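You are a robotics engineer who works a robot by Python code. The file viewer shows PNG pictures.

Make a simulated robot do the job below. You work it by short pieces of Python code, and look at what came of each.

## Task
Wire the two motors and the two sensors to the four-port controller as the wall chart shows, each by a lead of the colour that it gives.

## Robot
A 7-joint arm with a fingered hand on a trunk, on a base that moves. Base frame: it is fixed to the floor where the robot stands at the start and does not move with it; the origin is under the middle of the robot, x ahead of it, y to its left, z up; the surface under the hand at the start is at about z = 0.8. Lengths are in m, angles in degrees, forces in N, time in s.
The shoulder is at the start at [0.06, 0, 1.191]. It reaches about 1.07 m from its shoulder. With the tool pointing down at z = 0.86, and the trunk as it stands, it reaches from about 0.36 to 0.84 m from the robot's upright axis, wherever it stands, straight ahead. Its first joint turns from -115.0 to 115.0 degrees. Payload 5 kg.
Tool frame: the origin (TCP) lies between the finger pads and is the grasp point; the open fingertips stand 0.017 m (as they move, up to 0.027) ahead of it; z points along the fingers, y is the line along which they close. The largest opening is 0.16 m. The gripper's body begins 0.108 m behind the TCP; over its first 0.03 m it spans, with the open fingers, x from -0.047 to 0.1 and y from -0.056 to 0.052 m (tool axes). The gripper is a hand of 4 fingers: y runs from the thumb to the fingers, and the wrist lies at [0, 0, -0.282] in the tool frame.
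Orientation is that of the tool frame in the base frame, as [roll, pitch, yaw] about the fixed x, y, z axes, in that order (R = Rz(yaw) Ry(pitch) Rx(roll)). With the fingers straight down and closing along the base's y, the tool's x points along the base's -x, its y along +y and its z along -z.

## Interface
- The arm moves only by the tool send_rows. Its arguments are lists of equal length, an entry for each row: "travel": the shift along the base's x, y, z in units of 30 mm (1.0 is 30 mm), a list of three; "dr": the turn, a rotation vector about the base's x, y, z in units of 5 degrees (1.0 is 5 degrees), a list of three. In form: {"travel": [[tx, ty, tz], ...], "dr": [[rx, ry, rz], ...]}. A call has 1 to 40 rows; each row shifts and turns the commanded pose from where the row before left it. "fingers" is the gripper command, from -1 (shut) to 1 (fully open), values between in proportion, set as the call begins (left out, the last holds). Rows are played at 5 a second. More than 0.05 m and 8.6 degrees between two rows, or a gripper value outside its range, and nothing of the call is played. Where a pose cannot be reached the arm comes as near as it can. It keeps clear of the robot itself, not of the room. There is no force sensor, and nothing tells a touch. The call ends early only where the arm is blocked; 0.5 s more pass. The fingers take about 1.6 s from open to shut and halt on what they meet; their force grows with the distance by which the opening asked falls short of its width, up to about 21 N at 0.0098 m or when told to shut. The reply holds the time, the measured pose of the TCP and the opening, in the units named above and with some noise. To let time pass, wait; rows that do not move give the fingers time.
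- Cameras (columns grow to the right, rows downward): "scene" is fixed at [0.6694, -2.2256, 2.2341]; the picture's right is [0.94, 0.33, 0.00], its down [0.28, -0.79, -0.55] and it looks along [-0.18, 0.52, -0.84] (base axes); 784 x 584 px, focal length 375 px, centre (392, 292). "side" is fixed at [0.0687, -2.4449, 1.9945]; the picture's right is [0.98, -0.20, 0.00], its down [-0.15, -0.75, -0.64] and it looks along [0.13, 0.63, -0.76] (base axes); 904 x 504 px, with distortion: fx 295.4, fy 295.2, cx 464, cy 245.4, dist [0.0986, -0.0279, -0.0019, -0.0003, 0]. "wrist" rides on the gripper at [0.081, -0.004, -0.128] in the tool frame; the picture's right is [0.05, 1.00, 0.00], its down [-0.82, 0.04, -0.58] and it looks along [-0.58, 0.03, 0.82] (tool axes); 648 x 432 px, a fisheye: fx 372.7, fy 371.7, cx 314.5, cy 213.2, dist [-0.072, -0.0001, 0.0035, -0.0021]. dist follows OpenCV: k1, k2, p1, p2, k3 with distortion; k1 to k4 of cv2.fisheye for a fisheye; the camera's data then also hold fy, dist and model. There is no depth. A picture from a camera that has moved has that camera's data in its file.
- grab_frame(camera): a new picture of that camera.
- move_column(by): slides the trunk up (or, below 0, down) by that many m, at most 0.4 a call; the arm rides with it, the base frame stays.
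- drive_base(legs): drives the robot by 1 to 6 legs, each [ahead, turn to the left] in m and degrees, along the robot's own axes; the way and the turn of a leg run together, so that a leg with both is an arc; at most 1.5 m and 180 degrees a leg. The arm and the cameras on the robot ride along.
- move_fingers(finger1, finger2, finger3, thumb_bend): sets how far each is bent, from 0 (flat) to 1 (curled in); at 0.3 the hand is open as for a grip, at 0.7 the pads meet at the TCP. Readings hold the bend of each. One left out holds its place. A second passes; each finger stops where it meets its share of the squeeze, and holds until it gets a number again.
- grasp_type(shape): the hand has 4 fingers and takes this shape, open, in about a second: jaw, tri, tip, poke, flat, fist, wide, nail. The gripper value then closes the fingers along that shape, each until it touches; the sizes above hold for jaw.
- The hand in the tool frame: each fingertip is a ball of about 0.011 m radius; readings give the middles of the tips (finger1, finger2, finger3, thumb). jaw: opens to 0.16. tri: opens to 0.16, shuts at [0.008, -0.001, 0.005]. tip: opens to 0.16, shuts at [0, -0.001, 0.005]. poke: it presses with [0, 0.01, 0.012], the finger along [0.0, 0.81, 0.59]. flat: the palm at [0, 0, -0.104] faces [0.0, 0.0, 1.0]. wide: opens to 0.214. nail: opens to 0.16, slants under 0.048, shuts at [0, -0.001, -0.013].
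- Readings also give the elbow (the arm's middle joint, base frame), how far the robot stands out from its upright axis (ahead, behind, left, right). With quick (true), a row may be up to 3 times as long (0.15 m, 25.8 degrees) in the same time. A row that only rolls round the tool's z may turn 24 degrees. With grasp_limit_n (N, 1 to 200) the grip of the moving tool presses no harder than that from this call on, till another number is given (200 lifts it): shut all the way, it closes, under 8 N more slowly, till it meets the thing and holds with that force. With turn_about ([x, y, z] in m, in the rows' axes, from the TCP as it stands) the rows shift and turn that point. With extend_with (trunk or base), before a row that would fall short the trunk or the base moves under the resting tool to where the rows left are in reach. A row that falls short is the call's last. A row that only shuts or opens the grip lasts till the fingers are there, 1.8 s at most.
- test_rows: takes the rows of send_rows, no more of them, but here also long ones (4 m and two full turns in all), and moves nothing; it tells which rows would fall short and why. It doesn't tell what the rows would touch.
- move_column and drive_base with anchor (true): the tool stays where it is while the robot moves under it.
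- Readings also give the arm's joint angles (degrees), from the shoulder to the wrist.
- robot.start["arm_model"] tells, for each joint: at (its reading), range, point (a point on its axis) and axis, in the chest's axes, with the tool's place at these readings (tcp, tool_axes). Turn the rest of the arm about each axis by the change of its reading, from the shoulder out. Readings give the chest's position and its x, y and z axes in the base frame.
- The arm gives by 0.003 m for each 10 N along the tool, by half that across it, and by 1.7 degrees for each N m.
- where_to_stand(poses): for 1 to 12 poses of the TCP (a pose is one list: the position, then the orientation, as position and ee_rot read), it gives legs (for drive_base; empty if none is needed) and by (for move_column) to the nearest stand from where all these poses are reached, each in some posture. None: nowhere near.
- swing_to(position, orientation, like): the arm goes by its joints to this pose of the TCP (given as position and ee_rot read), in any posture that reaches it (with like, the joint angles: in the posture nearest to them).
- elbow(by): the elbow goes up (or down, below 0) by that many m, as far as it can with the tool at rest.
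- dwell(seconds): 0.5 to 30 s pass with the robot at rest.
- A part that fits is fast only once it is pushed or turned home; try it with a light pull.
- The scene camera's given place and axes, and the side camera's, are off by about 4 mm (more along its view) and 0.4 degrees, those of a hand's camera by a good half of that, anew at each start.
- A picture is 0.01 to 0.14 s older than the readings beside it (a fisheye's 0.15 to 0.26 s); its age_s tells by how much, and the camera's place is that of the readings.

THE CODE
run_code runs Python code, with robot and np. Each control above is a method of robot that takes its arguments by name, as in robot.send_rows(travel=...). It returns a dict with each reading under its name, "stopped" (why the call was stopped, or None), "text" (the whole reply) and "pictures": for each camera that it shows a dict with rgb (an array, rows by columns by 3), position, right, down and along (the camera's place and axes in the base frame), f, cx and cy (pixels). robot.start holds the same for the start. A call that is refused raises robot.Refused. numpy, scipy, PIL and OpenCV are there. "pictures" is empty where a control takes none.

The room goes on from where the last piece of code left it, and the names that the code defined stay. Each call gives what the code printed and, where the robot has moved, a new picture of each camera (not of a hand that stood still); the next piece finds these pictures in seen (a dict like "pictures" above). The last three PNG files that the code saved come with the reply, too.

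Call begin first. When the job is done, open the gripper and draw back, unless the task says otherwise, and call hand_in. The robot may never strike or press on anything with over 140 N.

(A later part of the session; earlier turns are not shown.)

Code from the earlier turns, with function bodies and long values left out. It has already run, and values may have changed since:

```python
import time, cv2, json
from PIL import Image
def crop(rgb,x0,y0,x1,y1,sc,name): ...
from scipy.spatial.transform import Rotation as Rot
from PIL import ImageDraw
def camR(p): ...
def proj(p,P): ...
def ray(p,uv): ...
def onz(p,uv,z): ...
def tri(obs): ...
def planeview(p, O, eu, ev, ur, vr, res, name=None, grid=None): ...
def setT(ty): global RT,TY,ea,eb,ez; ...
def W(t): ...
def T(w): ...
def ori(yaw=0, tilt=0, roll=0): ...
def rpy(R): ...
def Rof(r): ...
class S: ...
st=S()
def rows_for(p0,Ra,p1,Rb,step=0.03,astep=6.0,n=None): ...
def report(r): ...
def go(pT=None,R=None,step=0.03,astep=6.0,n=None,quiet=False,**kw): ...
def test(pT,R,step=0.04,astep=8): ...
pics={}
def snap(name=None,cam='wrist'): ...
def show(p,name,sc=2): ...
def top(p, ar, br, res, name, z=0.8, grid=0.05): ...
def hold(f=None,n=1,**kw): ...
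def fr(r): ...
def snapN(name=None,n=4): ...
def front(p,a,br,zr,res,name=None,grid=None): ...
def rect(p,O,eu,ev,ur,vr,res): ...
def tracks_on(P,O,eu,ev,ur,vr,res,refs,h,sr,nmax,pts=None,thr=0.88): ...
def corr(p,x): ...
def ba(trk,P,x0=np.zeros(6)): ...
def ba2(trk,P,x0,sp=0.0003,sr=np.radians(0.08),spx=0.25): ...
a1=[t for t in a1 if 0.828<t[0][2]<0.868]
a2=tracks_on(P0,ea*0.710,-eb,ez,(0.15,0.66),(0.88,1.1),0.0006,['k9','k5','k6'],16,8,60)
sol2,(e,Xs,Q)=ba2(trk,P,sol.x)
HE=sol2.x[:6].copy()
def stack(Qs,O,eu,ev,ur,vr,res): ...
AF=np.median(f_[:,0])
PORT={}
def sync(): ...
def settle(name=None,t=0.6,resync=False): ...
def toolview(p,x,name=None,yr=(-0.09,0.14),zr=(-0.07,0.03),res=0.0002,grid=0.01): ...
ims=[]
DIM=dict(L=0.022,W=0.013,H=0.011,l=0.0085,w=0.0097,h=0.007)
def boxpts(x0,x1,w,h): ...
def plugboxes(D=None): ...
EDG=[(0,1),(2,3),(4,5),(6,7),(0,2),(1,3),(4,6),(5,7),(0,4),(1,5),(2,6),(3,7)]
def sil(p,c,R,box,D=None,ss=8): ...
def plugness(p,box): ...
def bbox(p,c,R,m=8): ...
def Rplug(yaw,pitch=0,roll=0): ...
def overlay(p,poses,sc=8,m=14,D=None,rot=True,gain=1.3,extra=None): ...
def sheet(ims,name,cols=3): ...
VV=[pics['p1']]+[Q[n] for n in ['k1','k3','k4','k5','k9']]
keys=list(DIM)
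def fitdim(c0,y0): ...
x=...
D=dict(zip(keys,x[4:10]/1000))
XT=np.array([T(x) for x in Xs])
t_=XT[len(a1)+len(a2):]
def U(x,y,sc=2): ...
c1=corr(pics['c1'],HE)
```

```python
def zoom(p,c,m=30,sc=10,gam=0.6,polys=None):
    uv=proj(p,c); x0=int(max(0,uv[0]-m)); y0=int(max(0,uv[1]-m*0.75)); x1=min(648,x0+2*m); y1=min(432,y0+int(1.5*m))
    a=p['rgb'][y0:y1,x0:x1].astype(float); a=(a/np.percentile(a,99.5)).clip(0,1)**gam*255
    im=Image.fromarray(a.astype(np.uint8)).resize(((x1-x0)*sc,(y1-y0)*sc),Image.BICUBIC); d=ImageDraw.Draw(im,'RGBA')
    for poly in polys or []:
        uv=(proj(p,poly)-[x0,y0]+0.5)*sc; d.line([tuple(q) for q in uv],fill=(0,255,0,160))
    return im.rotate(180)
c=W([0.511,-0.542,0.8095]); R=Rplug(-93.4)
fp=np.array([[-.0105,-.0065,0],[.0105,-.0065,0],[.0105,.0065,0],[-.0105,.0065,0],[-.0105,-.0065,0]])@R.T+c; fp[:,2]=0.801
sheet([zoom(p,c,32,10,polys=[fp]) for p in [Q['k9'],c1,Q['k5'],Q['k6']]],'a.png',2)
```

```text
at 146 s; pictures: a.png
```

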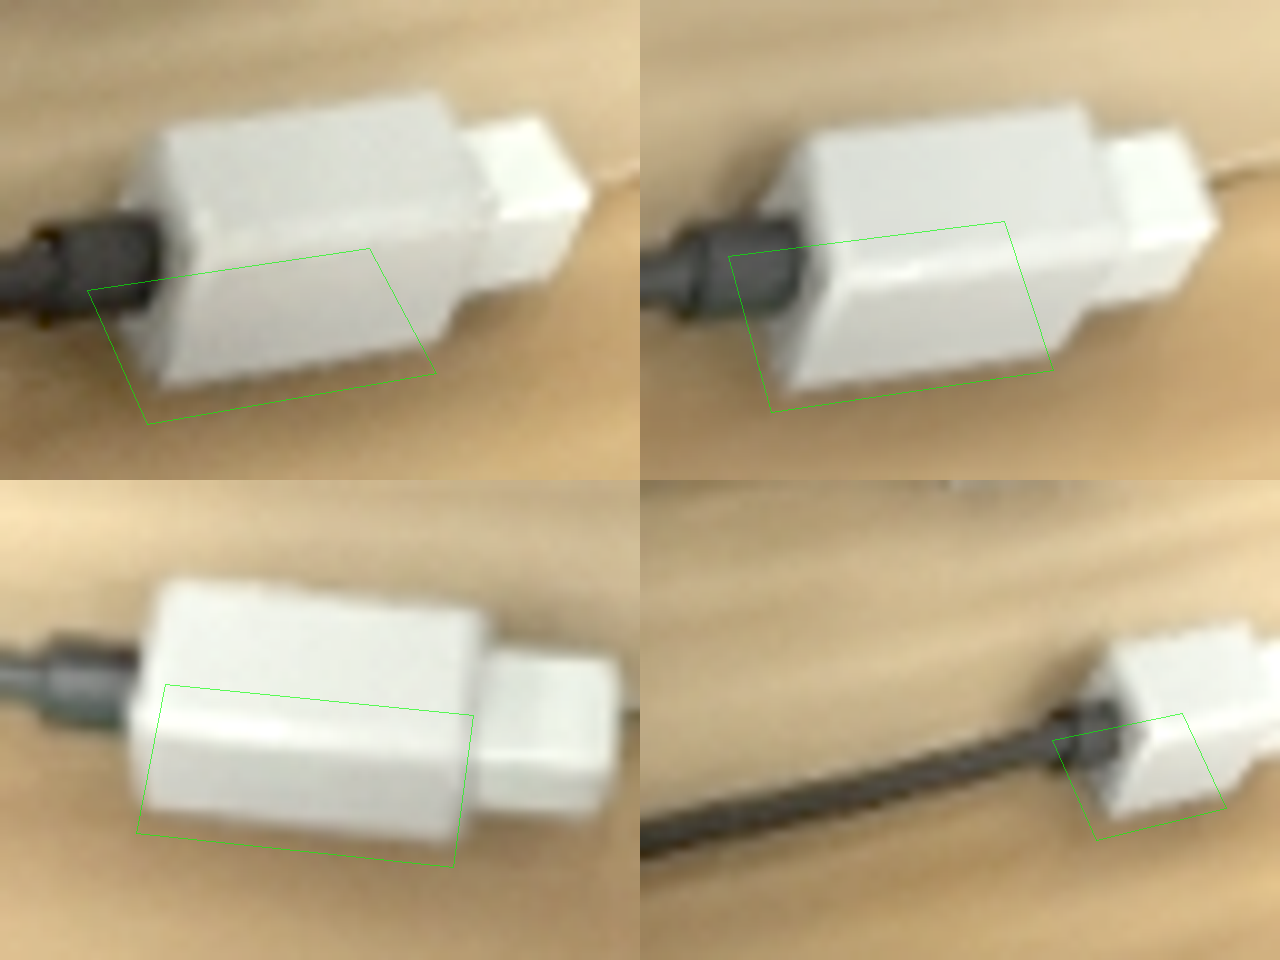

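```python
ZT=0.801; ZP=0.8368
DIM=dict(L=0.021,W=0.013,H=0.011,l=0.009,w=0.0093,h=0.007)
OBS={}
def addbox(n,a,b,z,yaw=0): OBS[n]=(np.array([np.mean(a),np.mean(b),np.mean(z)]),np.abs([a[1]-a[0],b[1]-b[0],z[1]-z[0]])/2,Rot.from_euler('z',yaw,degrees=True).as_matrix())
addbox('table',(0.335,0.705),(-0.66,0.48),(0.77,ZT)); addbox('wall',(0.712,0.9),(-2,1),(0,2.5)); addbox('sidewall',(-1,1),(0.50,0.7),(0,2.5))
addbox('plate',(0.609,0.69),(-0.65,-0.175),(0.8,0.806)); addbox('ctrl',(AF,0.688),(-0.473,-0.350),(0.80,0.870)); addbox('buttons',(0.62,0.68),(-0.465,-0.41),(0.8,0.875))
for n in ['BELT','LIFT','GATE','LOAD']:
    b=PORT[n][1]; addbox(n,(AF,0.63),(b-0.0135,b+0.0135),(0.80,0.853)); addbox(n+'lab',(0.607,0.611),(b-0.0245,b+0.0245),(0.852,0.876)); addbox(n+'body',(0.612,0.695),(b-0.016,b+0.016),(0.80,0.866))
addbox('red',(0.551,0.560),(-0.258,-0.141),(0.8,0.837)); addbox('redtab',(0.551,0.560),(-0.21,-0.182),(0.8,0.845))
addbox('yel',(0.521,0.529),(-0.292,-0.11),(0.8,0.837)); addbox('yeltab',(0.521,0.529),(-0.21,-0.18),(0.8,0.845)); addbox('pallet',(0.43,0.56),(-0.252,-0.148),(0.8,0.816))
addbox('roller',(0.441,0.483),(-0.435,-0.311),(0.8,0.836),-15)
addbox('tray',(0.51,0.615),(-0.088,0.075),(0.8,0.84)); addbox('conv',(0.355,0.505),(-0.098,0.128),(0.8,0.86)); addbox('clearbox',(0.365,0.505),(0.228,0.425),(0.8,0.86))
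addbox('blue',(0.63,0.68),(0.24,0.42),(0.8,0.845))
def handcaps(b2=0.635,bt=0.635,f1='flat',f3='curl'):
    y2=0.0265-0.169*(b2-0.62); yt=-0.028+0.16*(bt-0.62)
    C={'f2':[([0,y2,0.006],0.011),([0,y2+0.020,-0.013],0.0115),([0,0.055+(y2-0.019)*0.55,-0.049],0.0125),([0,0.045,-0.11],0.014)],
       'th':[([0,yt,0.004],0.013),([0,yt-0.010,-0.019],0.0135),([0,-0.056+(yt+0.021)*0.55,-0.052],0.0155),([0,-0.04,-0.115],0.016)],
       'palm':[([-0.025,0,-0.135],0.031),([0.03,0,-0.135],0.031),([0.081,-0.004,-0.128],0.022)],'palm2':[([0,-0.03,-0.135],0.035),([0,0.03,-0.135],0.035)],'arm':[([0,0,-0.15],0.045),([0,0,-0.30],0.06)]}
    for nm,x,m in [('f1',0.03,f1),('f3',-0.03,f3)]:
        C[nm]=[([x,0.126,-0.017],0.011),([x,0.045,-0.11],0.014)] if m=='flat' else [([x,-0.025,-0.053],0.012),([x,0.003,-0.041],0.0115),([x,0.042,-0.05],0.0125),([x,0.045,-0.11],0.014)]
    pts=[];rs=[];ns=[]
    for n,c in C.items():
        for (p0,r0),(p1,r1) in zip(c[:-1],c[1:]):
            k=int(np.ceil(np.linalg.norm(np.subtract(p1,p0))/0.003))
            for t in np.linspace(0,1,k+1): pts.append(np.array(p0)*(1-t)+np.array(p1)*t); rs.append(r0*(1-t)+r1*t); ns.append(n)
    return np.array(pts),np.array(rs),np.array(ns)
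HAND=handcaps()
def clear(pT,R,H=None,lim=0.012,skip=()):
    pts,rs,ns=H or HAND; X=pts@(RT.T@R).T+np.asarray(pT); out={}
    for n,(c,h,Rb) in OBS.items():
        if n in skip: continue
        q=np.abs((X-c)@Rb)-h; d=np.linalg.norm(np.maximum(q,0),axis=1)+np.minimum(q.max(1),0)-rs
        for part in set(ns[d<lim]): out[str(part)+'/'+n]=round(float(d[ns==part].min())*1000,1)
    return out
def pathclear(pT,R,H=None,lim=0.008,p0=None,Ra=None,skip=()):
    p0=T(st.p) if p0 is None else np.asarray(p0); Ra=st.R if Ra is None else Ra
    rv=Rot.from_matrix(R@Ra.T).as_rotvec(); n=int(max(2,np.linalg.norm(np.asarray(pT)-p0)/0.005,np.linalg.norm(rv)/0.03)); out={}
    for t in np.linspace(0,1,n+1):
        for k,v in clear(p0*(1-t)+np.asarray(pT)*t,Rot.from_rotvec(rv*t).as_matrix()@Ra,H,lim,skip).items(): out[k]=min(v,out.get(k,99))
    return out
def sgo(pT,R=None,minc=3.0,H=None,skip=(),**kw):
    R=st.R if R is None else R; c=pathclear(pT,R,H,skip=skip)
    if c: print('clear',c)
    if c and min(c.values())<minc: raise RuntimeError('too close')
    return go(pT,R,**kw)
print(clear([0.511,-0.542,0.8185],ori(86.6,0)))
print(clear([0.5565,-0.545,0.8185],ori(86.6,0)))
print(clear([0.511,-0.542,0.8185],ori(-93.4,15)))
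for n in PORT: print(n,clear(PORT[n]+[-0.017,0,0.01],ori(0,15),handcaps(0.675,0.675)))
sync()
r=robot.move_fingers(finger2=0.635,thumb_bend=0.635)
sgo([0.47,-0.52,0.98],ori(-180,0)); sgo([0.49,-0.53,0.95],ori(-273.4,0))
sgo([0.511,-0.542,0.86]); p=settle('g1',1.0); report(st.last); fr(st.last)
sheet([overlay(p,[(W([0.511,-0.5421,0.8095]),Rplug(-93.4))],sc=8,m=20)],'a.png',1)
```

```text
{'f2/table': 0.5, 'th/table': 0.5}
{'f2/table': 0.5, 'th/table': 0.5, 'th/GATE': -5.8, 'f3/GATElab': 11.8, 'th/GATElab': -16.3, 'th/GATEbody': -9.0}
{'f2/table': 0.7, 'th/table': 0.6, 'f1/plate': 10.2, 'f1/GATE': -11.5, 'f1/GATElab': -13.6, 'f1/GATEbody': -17.0}
BELT {'f2/BELT': 4.9, 'th/BELT': 4.0, 'f2/BELTlab': 7.5, 'f3/BELTlab': 5.8, 'th/BELTlab': 5.6, 'f2/BELTbody': 10.2, 'th/BELTbody': 8.9, 'f1/tray': 5.5}
LIFT {'f2/LIFT': 4.9, 'th/LIFT': 4.0, 'f2/LIFTlab': 7.4, 'f3/LIFTlab': 6.2, 'th/LIFTlab': 5.5, 'f2/LIFTbody': 10.2, 'th/LIFTbody': 8.9, 'f1/red': 7.0, 'f1/redtab': 3.9}
A {'f2/ctrl': 4.4, 'th/ctrl': 3.0, 'f1/red': 7.2}
B {'f2/ctrl': 4.4, 'th/ctrl': 3.0, 'f1/red': 11.9}
C {'f2/ctrl': 4.4, 'th/ctrl': 3.0, 'f3/buttons': 11.3}
D {'f2/ctrl': 4.4, 'th/ctrl': 3.0, 'f3/buttons': 11.4}
GATE {'f2/GATE': 4.9, 'th/GATE': 4.0, 'f2/GATElab': 7.2, 'f3/GATElab': 7.1, 'th/GATElab': 5.3, 'f2/GATEbody': 10.2, 'th/GATEbody': 8.9}
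LOAD {'f2/LOAD': 4.9, 'th/LOAD': 4.0, 'f2/LOADlab': 7.1, 'f3/LOADlab': 7.5, 'th/LOADlab': 5.2, 'f2/LOADbody': 10.2, 'th/LOADbody': 8.9}
t 150.2 T [ 0.4692 -0.5192  0.9813] err mm [-0.8  0.8  1.3] rot [-0.2  0.1  0.5] w 0.1435 stop None J [43.0, 22.9, 23.8, 100.6, -29.7, 69.0, 56.9]
t 153.8 T [ 0.4919 -0.5291  0.9506] err mm [1.9 0.9 0.6] rot [-0.2  0.4  0.3] w 0.1435 stop None J [28.7, 26.8, 6.3, 97.4, -21.7, 66.0, 145.5]
t 155.1 T [ 0.5119 -0.5424  0.8603] err mm [ 0.9 -0.4  0.3] rot [-0.1  0.4  0.4] w 0.1435 stop None J [27.7, 37.0, 4.6, 95.4, -18.9, 56.1, 148.2]
t 156.1 T [ 0.512  -0.5423  0.8603] err mm [ 1.  -0.3  0.3] rot [-0.1  0.5  0.3] w 0.1435 stop None J [27.7, 36.9, 4.6, 95.5, -18.9, 56.0, 148.2]
w 0.1435 bend [0.0, 0.63, 1.0, 0.63] tips [[0.0303, 0.1263, -0.0169], [-0.0002, 0.0247, 0.0067], [-0.0295, -0.0248, -0.0528], [-0.0002, -0.0271, 0.0037]] None
at 156 s; pictures: scene, wrist, side, a.png
```

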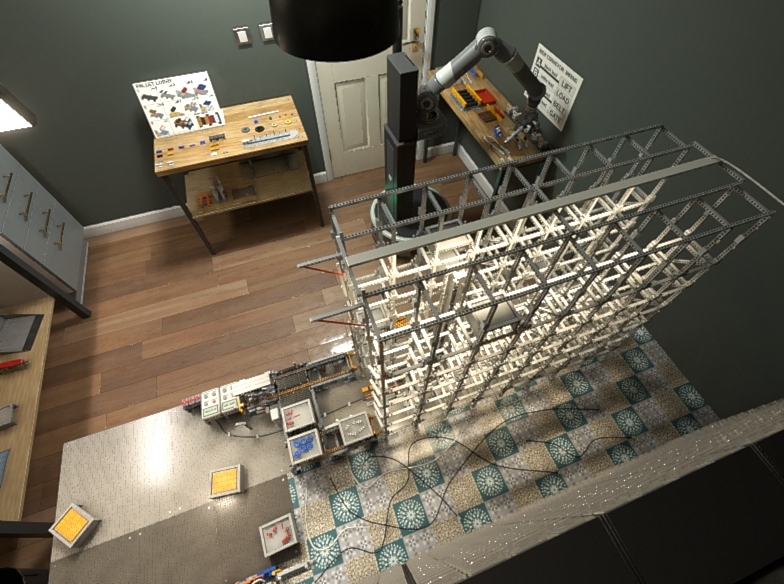

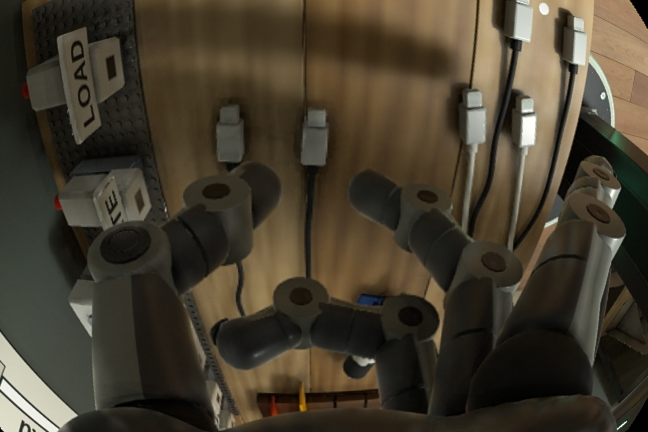

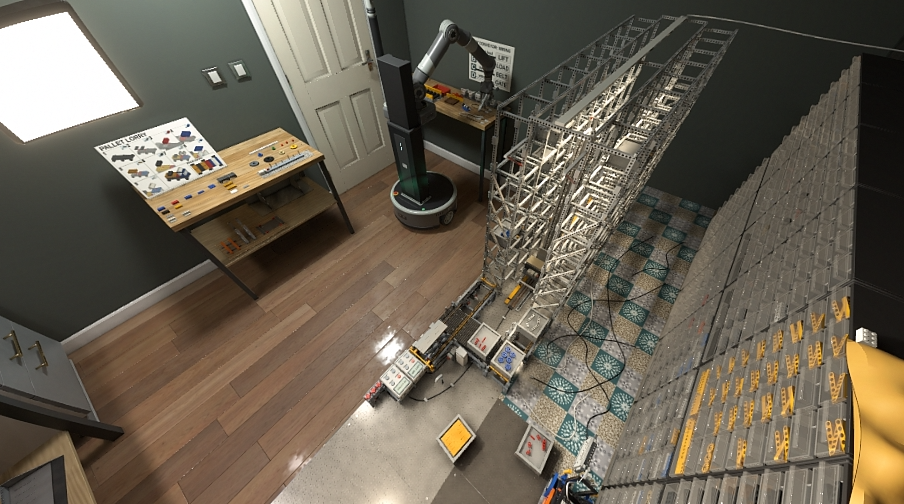

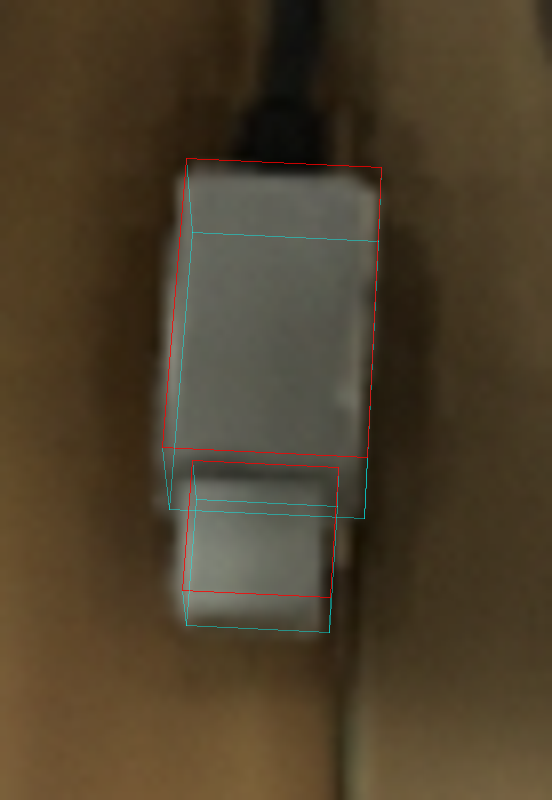

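```python
def precise(pT,R=None,tol=0.0004,**kw):
    R=st.R if R is None else R
    sgo(pT,R,quiet=True,**kw)
    for i in range(2):
        r=robot.dwell(seconds=0.5); st.last=r
        e=np.linalg.norm(np.array(r['position'])-st.p); ea_=Rot.from_matrix(Rof(r)@R.T).magnitude()
        if e<tol and ea_<0.005: break
        if e>0.006: print('large error'); break
        sync(); go(pT,R,quiet=True)
    report(st.last)
VV=[pics['p1'],pics['g1']]+[Q[n] for n in ['k1','k3','k4','k5','k9']]
print(np.round(fitdim([0.511,-0.542,0.809],-93.4),2))
VV=[pics['p1'],pics['g1'],Q['k3']]
print(np.round(fitdim([0.511,-0.542,0.809],-93.4),2))
precise([0.511,-0.542,0.835],ori(-273.4,0))
precise([0.511,-0.542,0.8188],minc=0,step=0.005)
p=settle('g2'); fr(st.last)
r=robot.move_fingers(finger2=0.75,thumb_bend=0.75); fr(r)
p=settle('g3',1.5); fr(st.last); report(st.last)
sheet([overlay(pics[n],[(W([0.511,-0.5421,0.8095]),Rplug(-93.4))],sc=5,m=40) for n in ['g2','g3']],'a.png',2)
```

```text
[ 510.78 -542.15  810.06  -93.91   20.11   12.8     9.45    9.14    9.24
    5.41]
[ 510.72 -542.62  810.93  -94.36   18.97   12.69   10.81    9.9     9.42
    2.77]
t 158.8 T [ 0.509  -0.5403  0.8359] err mm [-2.   1.7  0.9] rot [ 0.2 -0.3 -0.1] w 0.1434 stop None J [29.1, 38.7, 5.9, 97.0, -18.5, 51.7, 150.3]
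clear {'f2/table': 0.8, 'th/table': 0.8}
t 162.3 T [ 0.511  -0.5418  0.8192] err mm [0.  0.2 0.4] rot [-0.1  0.5 -0.1] w 0.1438 stop None J [28.1, 41.0, 5.1, 95.8, -18.5, 51.0, 151.0]
w 0.1425 bend [0.0, 0.63, 1.0, 0.65] tips [[0.0303, 0.1263, -0.0169], [-0.0002, 0.0247, 0.0067], [-0.0295, -0.0248, -0.0528], [-0.0005, -0.0249, 0.0045]] None
w 0.1336 bend [0.0, 0.69, 1.0, 0.67] tips [[0.0303, 0.1263, -0.0169], [-0.0006, 0.0146, 0.003], [-0.0295, -0.0248, -0.0528], [0.0, -0.0171, 0.0032]] None
w 0.1336 bend [0.0, 0.69, 1.0, 0.67] tips [[0.0303, 0.1263, -0.0169], [-0.0006, 0.0146, 0.003], [-0.0295, -0.0248, -0.0528], [0.0, -0.0171, 0.0032]] None
t 165.4 T [ 0.5115 -0.5427  0.8174] err mm [ 0.5 -0.7 -1.4] rot [-0.1  0.3 -0. ] w 0.1336 stop None J [28.1, 40.9, 5.1, 96.0, -18.4, 50.5, 151.1]
at 165 s; pictures: scene, wrist, side, a.png
```

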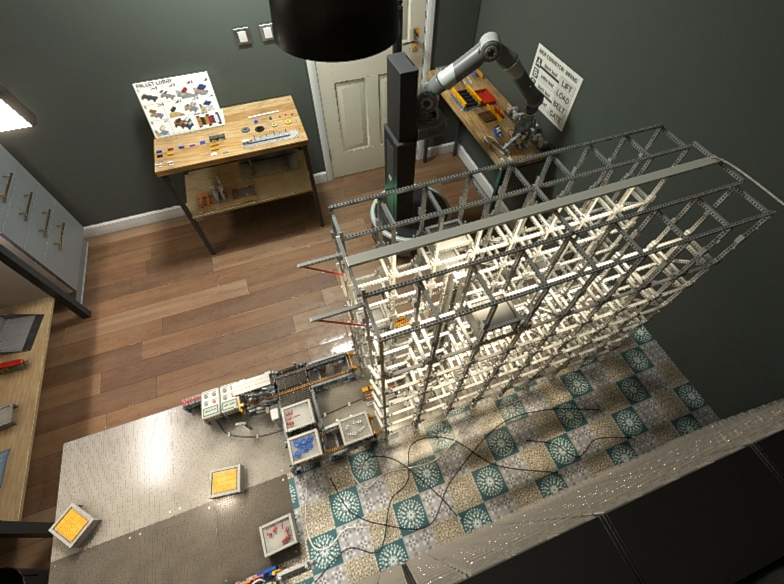

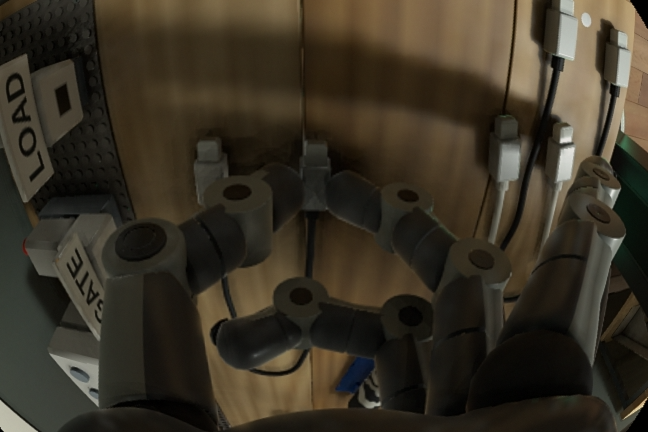

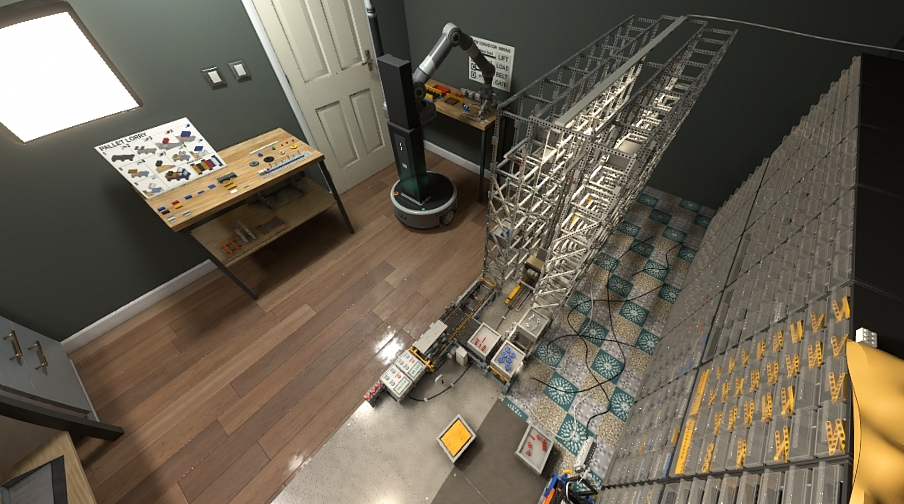

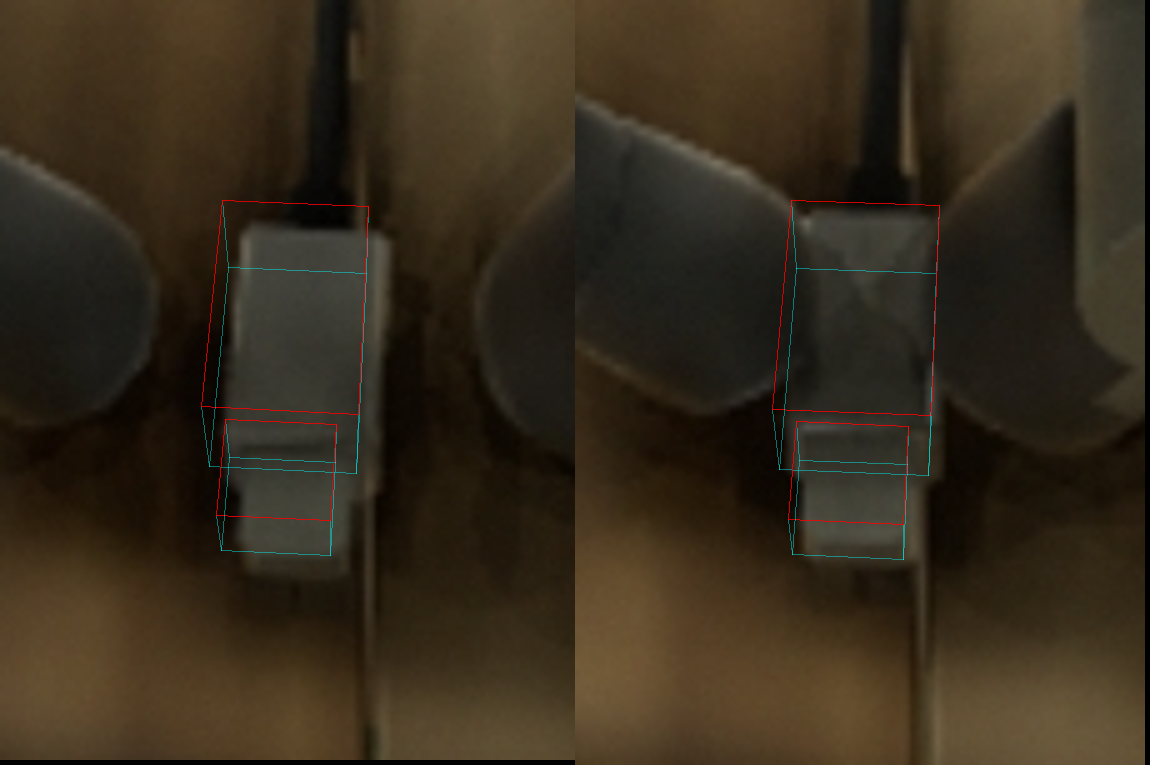

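```python
for i in range(3):
    r=robot.dwell(seconds=0.5); report(r)
go([0.511,-0.542,0.85],step=0.004)
for i in range(3):
    p=settle('g4',0.7); report(st.last)
fr(st.last)
def intool(p,c,R): return p['Rt'].T@(c-p['tcp']),p['Rt'].T@R
def fromtool(p,ct,Rt_): return p['tcp']+p['Rt']@ct,p['Rt']@Rt_
ct,Rt_=intool(pics['g3'],W([0.5115,-0.5425,0.8085]),Rplug(-93.4))
sheet([overlay(pics[n],[fromtool(pics[n],ct,Rt_)],sc=5,m=40,gain=1.8) for n in ['g3','g4']],'a.png',2)
```

```text
t 165.9 T [ 0.5115 -0.5427  0.8174] err mm [ 0.5 -0.7 -1.4] rot [-0.1  0.3 -0. ] w 0.1336 stop None J [28.1, 40.9, 5.1, 96.0, -18.4, 50.5, 151.1]
t 166.4 T [ 0.5115 -0.5427  0.8174] err mm [ 0.5 -0.7 -1.4] rot [-0.1  0.3 -0. ] w 0.1336 stop None J [28.1, 40.9, 5.1, 96.0, -18.4, 50.5, 151.1]
t 166.9 T [ 0.5115 -0.5427  0.8174] err mm [ 0.5 -0.7 -1.4] rot [-0.1  0.3 -0. ] w 0.1336 stop None J [28.1, 40.9, 5.1, 96.0, -18.4, 50.5, 151.1]
t 168.8 T [ 0.5099 -0.5425  0.8486] err mm [-1.1 -0.5 -1.4] rot [-0.1  0.1 -0. ] w 0.1336 stop None J [28.0, 38.0, 4.8, 95.9, -18.6, 54.1, 149.4]
t 169.5 T [ 0.5101 -0.5425  0.8483] err mm [-0.9 -0.5 -1.7] rot [-0.1  0.2 -0. ] w 0.1336 stop None J [28.0, 38.0, 4.8, 95.9, -18.7, 54.1, 149.4]
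t 170.2 T [ 0.5101 -0.5425  0.8483] err mm [-0.9 -0.5 -1.7] rot [-0.1  0.2 -0. ] w 0.1336 stop None J [28.0, 38.0, 4.8, 95.9, -18.7, 54.1, 149.4]
t 170.9 T [ 0.5101 -0.5425  0.8483] err mm [-0.9 -0.5 -1.7] rot [-0.1  0.2 -0. ] w 0.1336 stop None J [28.0, 38.0, 4.8, 95.9, -18.7, 54.1, 149.4]
w 0.1336 bend [0.0, 0.69, 1.0, 0.67] tips [[0.0303, 0.1263, -0.0169], [-0.0006, 0.0146, 0.003], [-0.0295, -0.0248, -0.0528], [0.0, -0.0171, 0.0032]] None
at 171 s; pictures: scene, wrist, side, a.png
```

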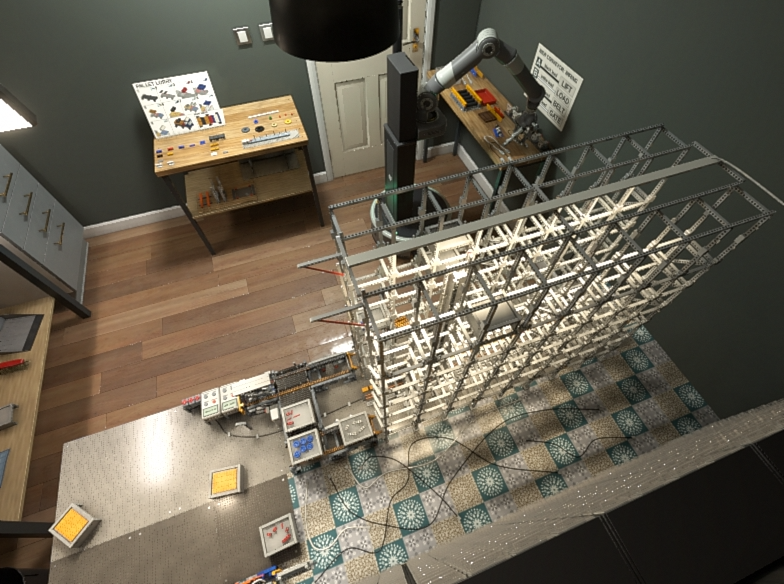

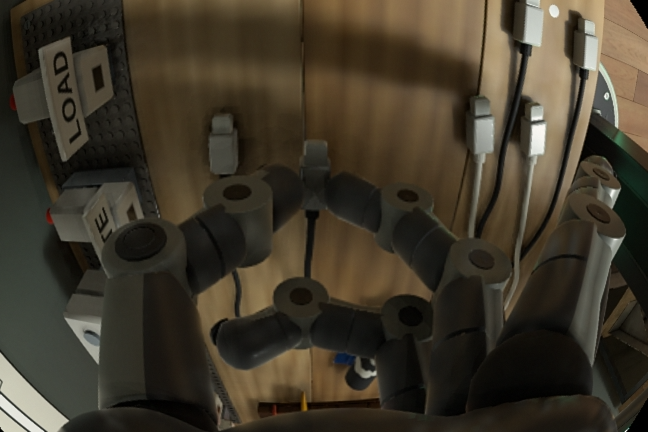

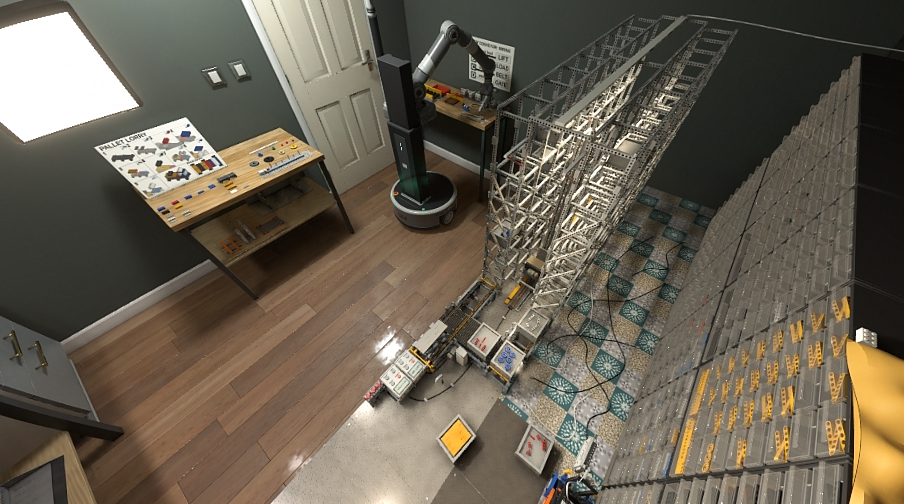

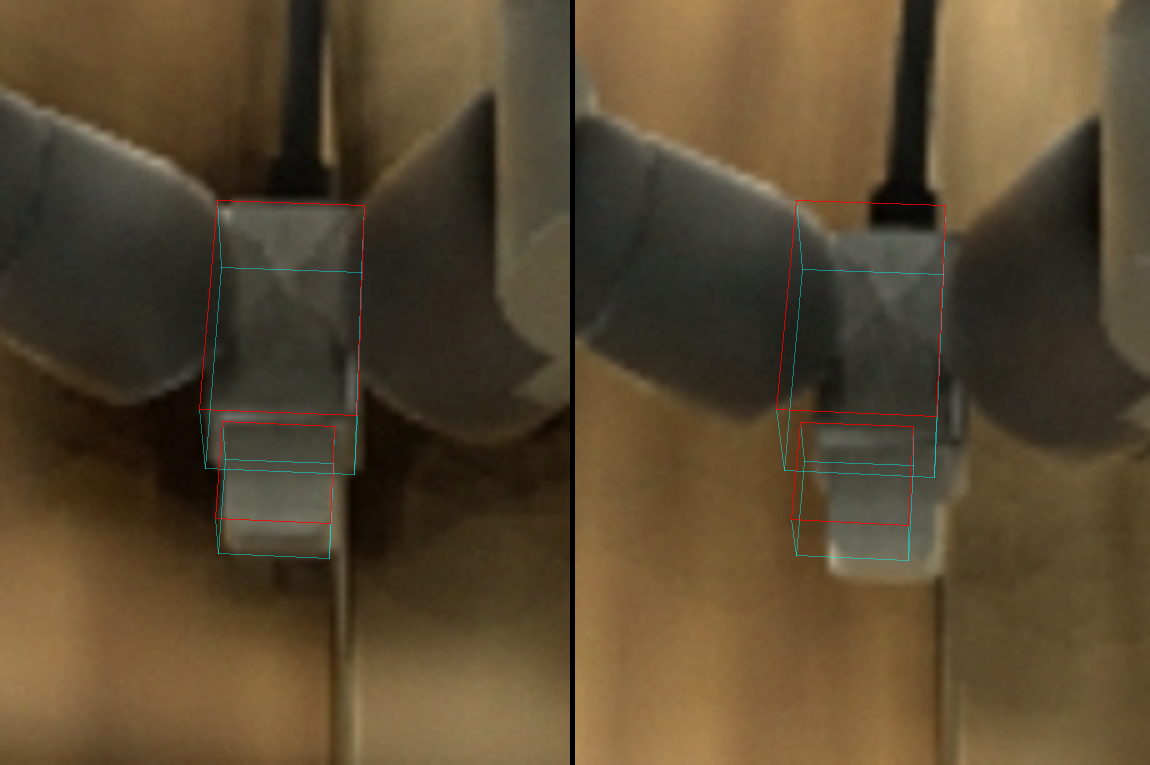

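```python
for n,p in pics.items():
    if 'tcp' in p:
        if n.startswith('k'): p=corr(p,HE)
        ct_=p['Rt'].T@(p['position']-p['tcp']); Rr=camR(p)@p['Rt']
        if n=='k0': R00=Rr
        print(n,np.round(ct_*1000,2),np.round(Rot.from_matrix(Rr@R00.T).as_rotvec(degrees=True),2),p.get('age_s'))
for i in range(3):
    q=snap(); print(q['position'],q['along'],q['age_s'])
print(seen['wrist']['position'],seen['wrist']['along'])
r=hold(None,1); report(r); q=snap(); print(q['position'],q['along'])
r=hold(None,1); report(r); q=snap(); print(q['position'],q['along'])
```

```text
k0 [  83.59   -5.67 -129.37] [-0.  0. -0.] 0.163
k1 [  84.08   -4.47 -129.69] [-0.12  0.14  0.08] 0.16
k2 [  83.34   -5.25 -128.82] [ 0.01 -0.09  0.01] 0.174
k3 [  83.2    -5.04 -130.95] [-0.02  0.23 -0.02] 0.172
k4 [  82.06   -3.32 -129.23] [-0.15  0.09  0.01] 0.167
k5 [  81.67   -5.55 -130.3 ] [0.04 0.1  0.04] 0.181
k6 [  82.96   -4.73 -129.9 ] [0.06 0.13 0.  ] 0.177
k7 [  82.87   -5.69 -128.96] [-0.11 -0.03  0.01] 0.171
k8 [  82.34   -5.83 -129.96] [ 0.01  0.07 -0.  ] 0.171
k9 [  82.41   -6.19 -129.77] [ 0.04  0.03 -0.11] 0.168
p1 [  82.76   -6.11 -131.22] [ 0.09  0.04 -0.05] 0.16
tip-0.70 [  83.66   -4.4  -129.98] [0.07 0.05 0.07] 0.17
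tip-0.84 [  83.66   -4.4  -129.98] [0.07 0.05 0.07] 0.168
g1 [  82.35   -3.88 -129.84] [-0.06  0.14  0.17] 0.178
g2 [  83.67   -6.58 -130.4 ] [ 0.08  0.04 -0.  ] 0.164
g3 [  82.67   -4.85 -131.23] [-0.05  0.23 -0.01] 0.178
g4 [  83.53   -7.31 -128.93] [-0.08  0.15 -0.06] 0.162
[ 0.7915 -0.158   0.976 ] [-0.3626  0.4467 -0.818 ] 0.162
[ 0.7915 -0.158   0.976 ] [-0.3626  0.4467 -0.818 ] 0.162
[ 0.7915 -0.158   0.976 ] [-0.3626  0.4467 -0.818 ] 0.162
[ 0.7915 -0.158   0.976 ] [-0.3626  0.4467 -0.818 ]
t 171.2 T [ 0.5101 -0.5425  0.8483] err mm [-0.9 -0.5 -1.7] rot [-0.1  0.2 -0. ] w 0.1336 stop None J [28.0, 38.0, 4.8, 95.9, -18.7, 54.1, 149.4]
[ 0.7915 -0.1581  0.976 ] [-0.3626  0.4467 -0.818 ]
t 171.5 T [ 0.5101 -0.5425  0.8483] err mm [-0.9 -0.5 -1.7] rot [-0.1  0.2 -0. ] w 0.1336 stop None J [28.0, 38.0, 4.8, 95.9, -18.7, 54.1, 149.4]
[ 0.7915 -0.158   0.976 ] [-0.3626  0.4467 -0.818 ]
at 172 s; pictures: scene, wrist, side
```

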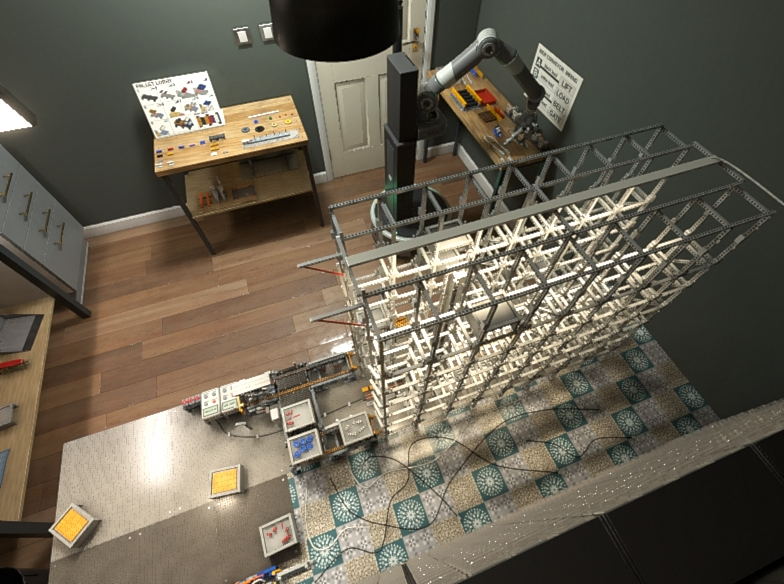

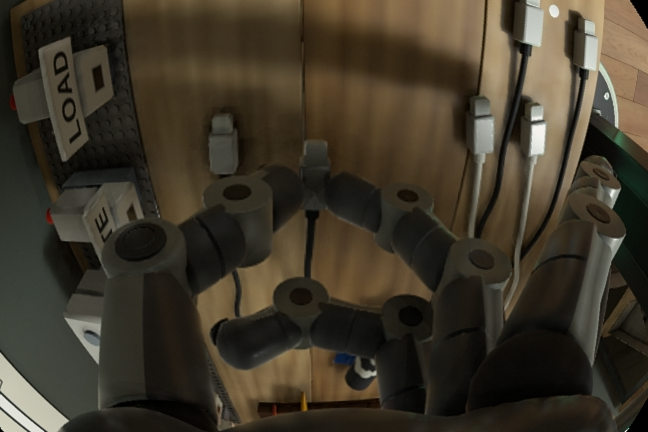

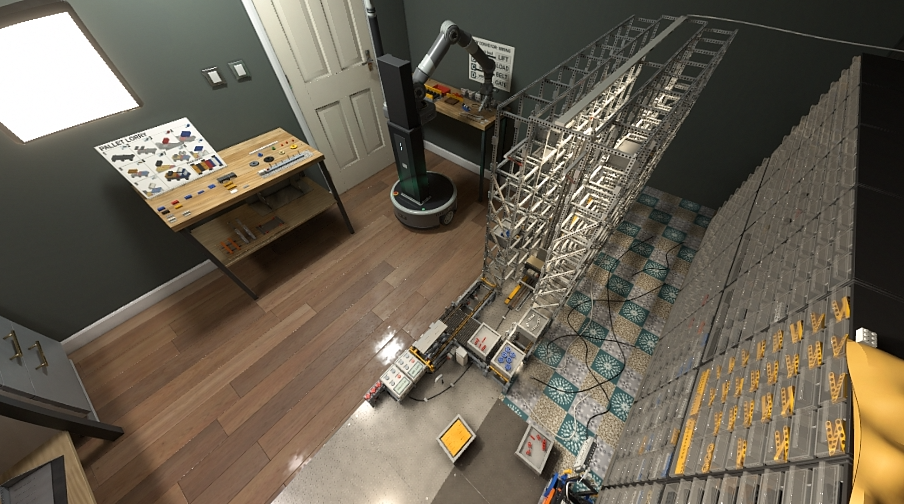

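```python
L_=[(corr(p,HE) if n.startswith('k') else p) for n,p in pics.items() if 'tcp' in p]
CT=np.mean([p['Rt'].T@(p['position']-p['tcp']) for p in L_],0); CR=Rot.from_matrix([camR(p)@p['Rt'] for p in L_]).mean().as_matrix()
print(CT,CR)
def setpose(p,tcp,Rt):
    p['tcp']=np.array(tcp); p['Rt']=Rt; p['position']=tcp+Rt@CT; p['right'],p['down'],p['along']=CR@Rt.T
def settle(name=None,t=0.6,gain=0.3,free=True):
    r=robot.dwell(seconds=t); st.last=r
    p=corr(robot.grab_frame(camera='wrist')['pictures']['wrist'],HE)
    Rc=camR(p).T@CR; pc=p['position']-Rc@CT
    pm=(pc*0.55+np.array(r['position'])*0.45); Rm=Rot.from_matrix([Rc,Rof(r)]).mean().as_matrix()
    p['meas']=pm; p['dev']=T(pm-st.p)*1000; p['drot']=Rot.from_matrix(RT.T@Rm@st.R.T@RT).as_rotvec(degrees=True)
    if free and np.linalg.norm(pm-st.p)<0.004:
        setpose(p,0.5*(pm+st.p),Rm)
        if st.moved: st.p=st.p+gain*(pm-st.p); st.R=Rot.from_rotvec(gain*Rot.from_matrix(Rm@st.R.T).as_rotvec()).as_matrix()@st.R
    else: setpose(p,pm,Rm)
    st.moved=False
    p['tips']=np.array(r['fingertips'])
    print(name,'T',np.round(T(p['tcp']),4),'dev',np.round(p['dev'],1),'rot',np.round(p['drot'],1),'f2',r['fingertips'][1],'th',r['fingertips'][3],'J',[round(j) for j in r['joint angles']])
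    if name: pics[name]=p
    return p
_go=go
def go(*a,**k):
    st.moved=True; k.setdefault('quiet',True); return _go(*a,**k)
st.moved=True
HG=handcaps(0.685,0.685)
sgo([0.49,-0.53,0.91],H=HG,step=0.012); p=settle('g5'); show(p,'a.png',1.5)
sgo([0.42,-0.47,0.93],ori(-230,0),H=HG,step=0.012,astep=4); p=settle('g6'); show(p,'b.png',1.5)
crop(snap(cam='scene')['rgb'],470,90,560,170,10,'c.png')
```

```text
[ 0.08299071 -0.00525097 -0.12991362] [[ 0.05340561  0.99855462 -0.00604269]
 [-0.81467539  0.04007027 -0.57853123]
 [-0.5774529   0.03581965  0.81563785]]
g5 T [ 0.4903 -0.5299  0.9088] dev [ 0.5  0.2 -2.5] rot [-0.1  0.2 -0.1] f2 [-0.0006, 0.0146, 0.003] th [0.0, -0.0171, 0.0032] J [29, 30, 6, 99, -20, 60, 148]
g6 T [ 0.4201 -0.4698  0.9298] dev [ 0.2  0.4 -0.4] rot [-0.1  0.1 -0.1] f2 [-0.0006, 0.0146, 0.003] th [0.0, -0.0171, 0.0032] J [33, 18, 15, 115, -21, 56, 112]
at 178 s; pictures: scene, wrist, side, a.png, b.png, c.png
```

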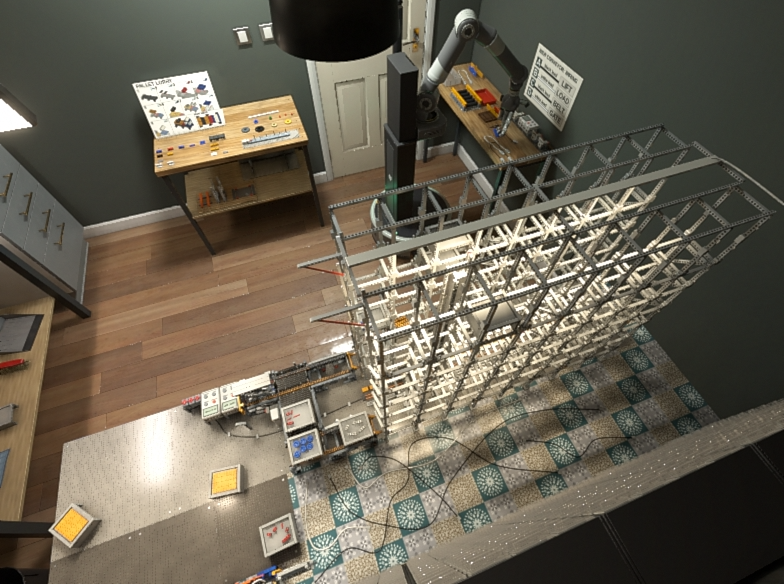

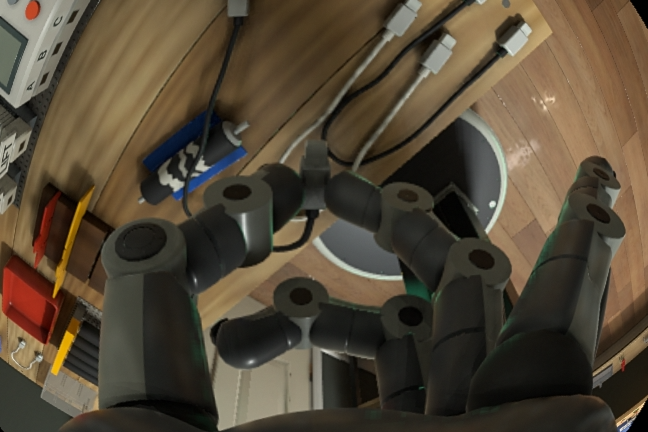

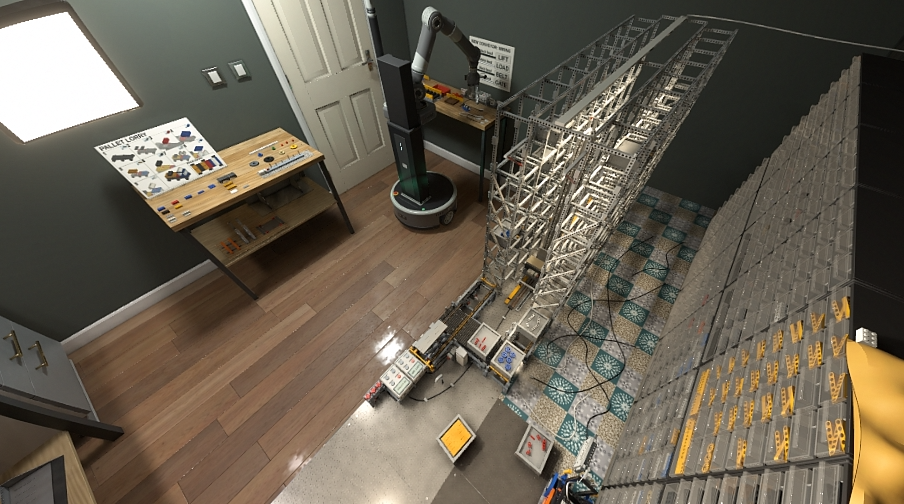

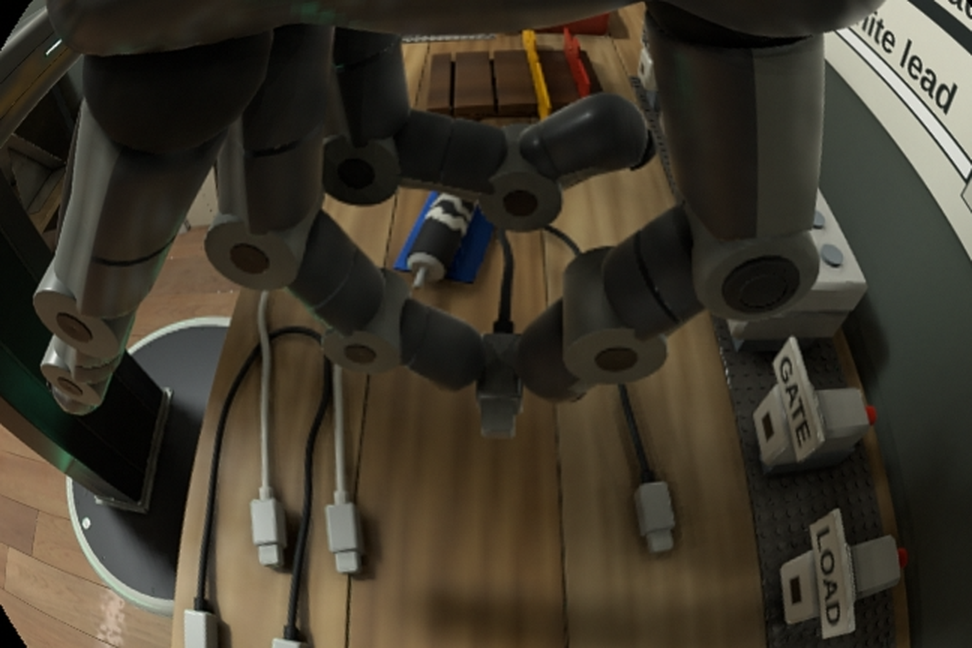

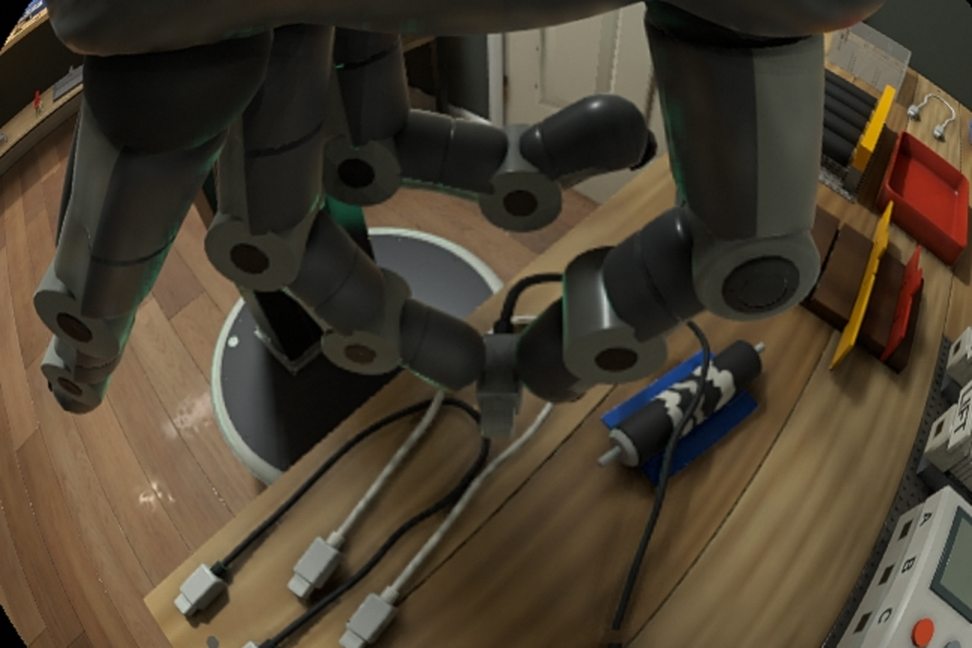

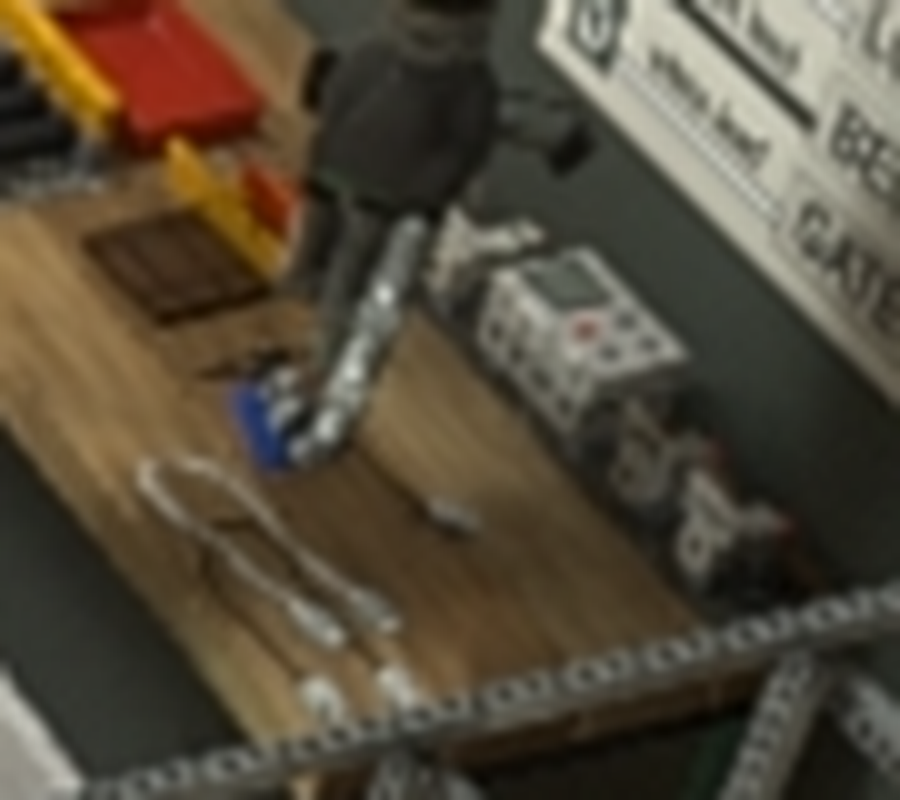

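```python
print(T(onz(pics['g6'],(238,10),0.812)),T(onz(pics['g6'],(222,70),0.805)))
sgo([0.44,-0.53,0.92],ori(-200,0),H=HG,step=0.012,astep=4); p=settle('g7'); show(p,'a.png',1.5)
crop(snap(cam='scene')['rgb'],470,90,560,170,10,'c.png'); crop(snap(cam='side')['rgb'],440,70,510,130,13,'b.png')
```

```text
[ 0.50472557 -0.48845832  0.812     ] [ 0.48558546 -0.44577719  0.805     ]
g7 T [ 0.4404 -0.5308  0.9197] dev [ 0.8 -1.6 -0.5] rot [-0.1  0.  -0.2] f2 [-0.0006, 0.0146, 0.003] th [0.0, -0.0171, 0.0032] J [42, 24, 19, 108, -26, 58, 79]
at 180 s; pictures: scene, wrist, side, a.png, c.png, b.png
```

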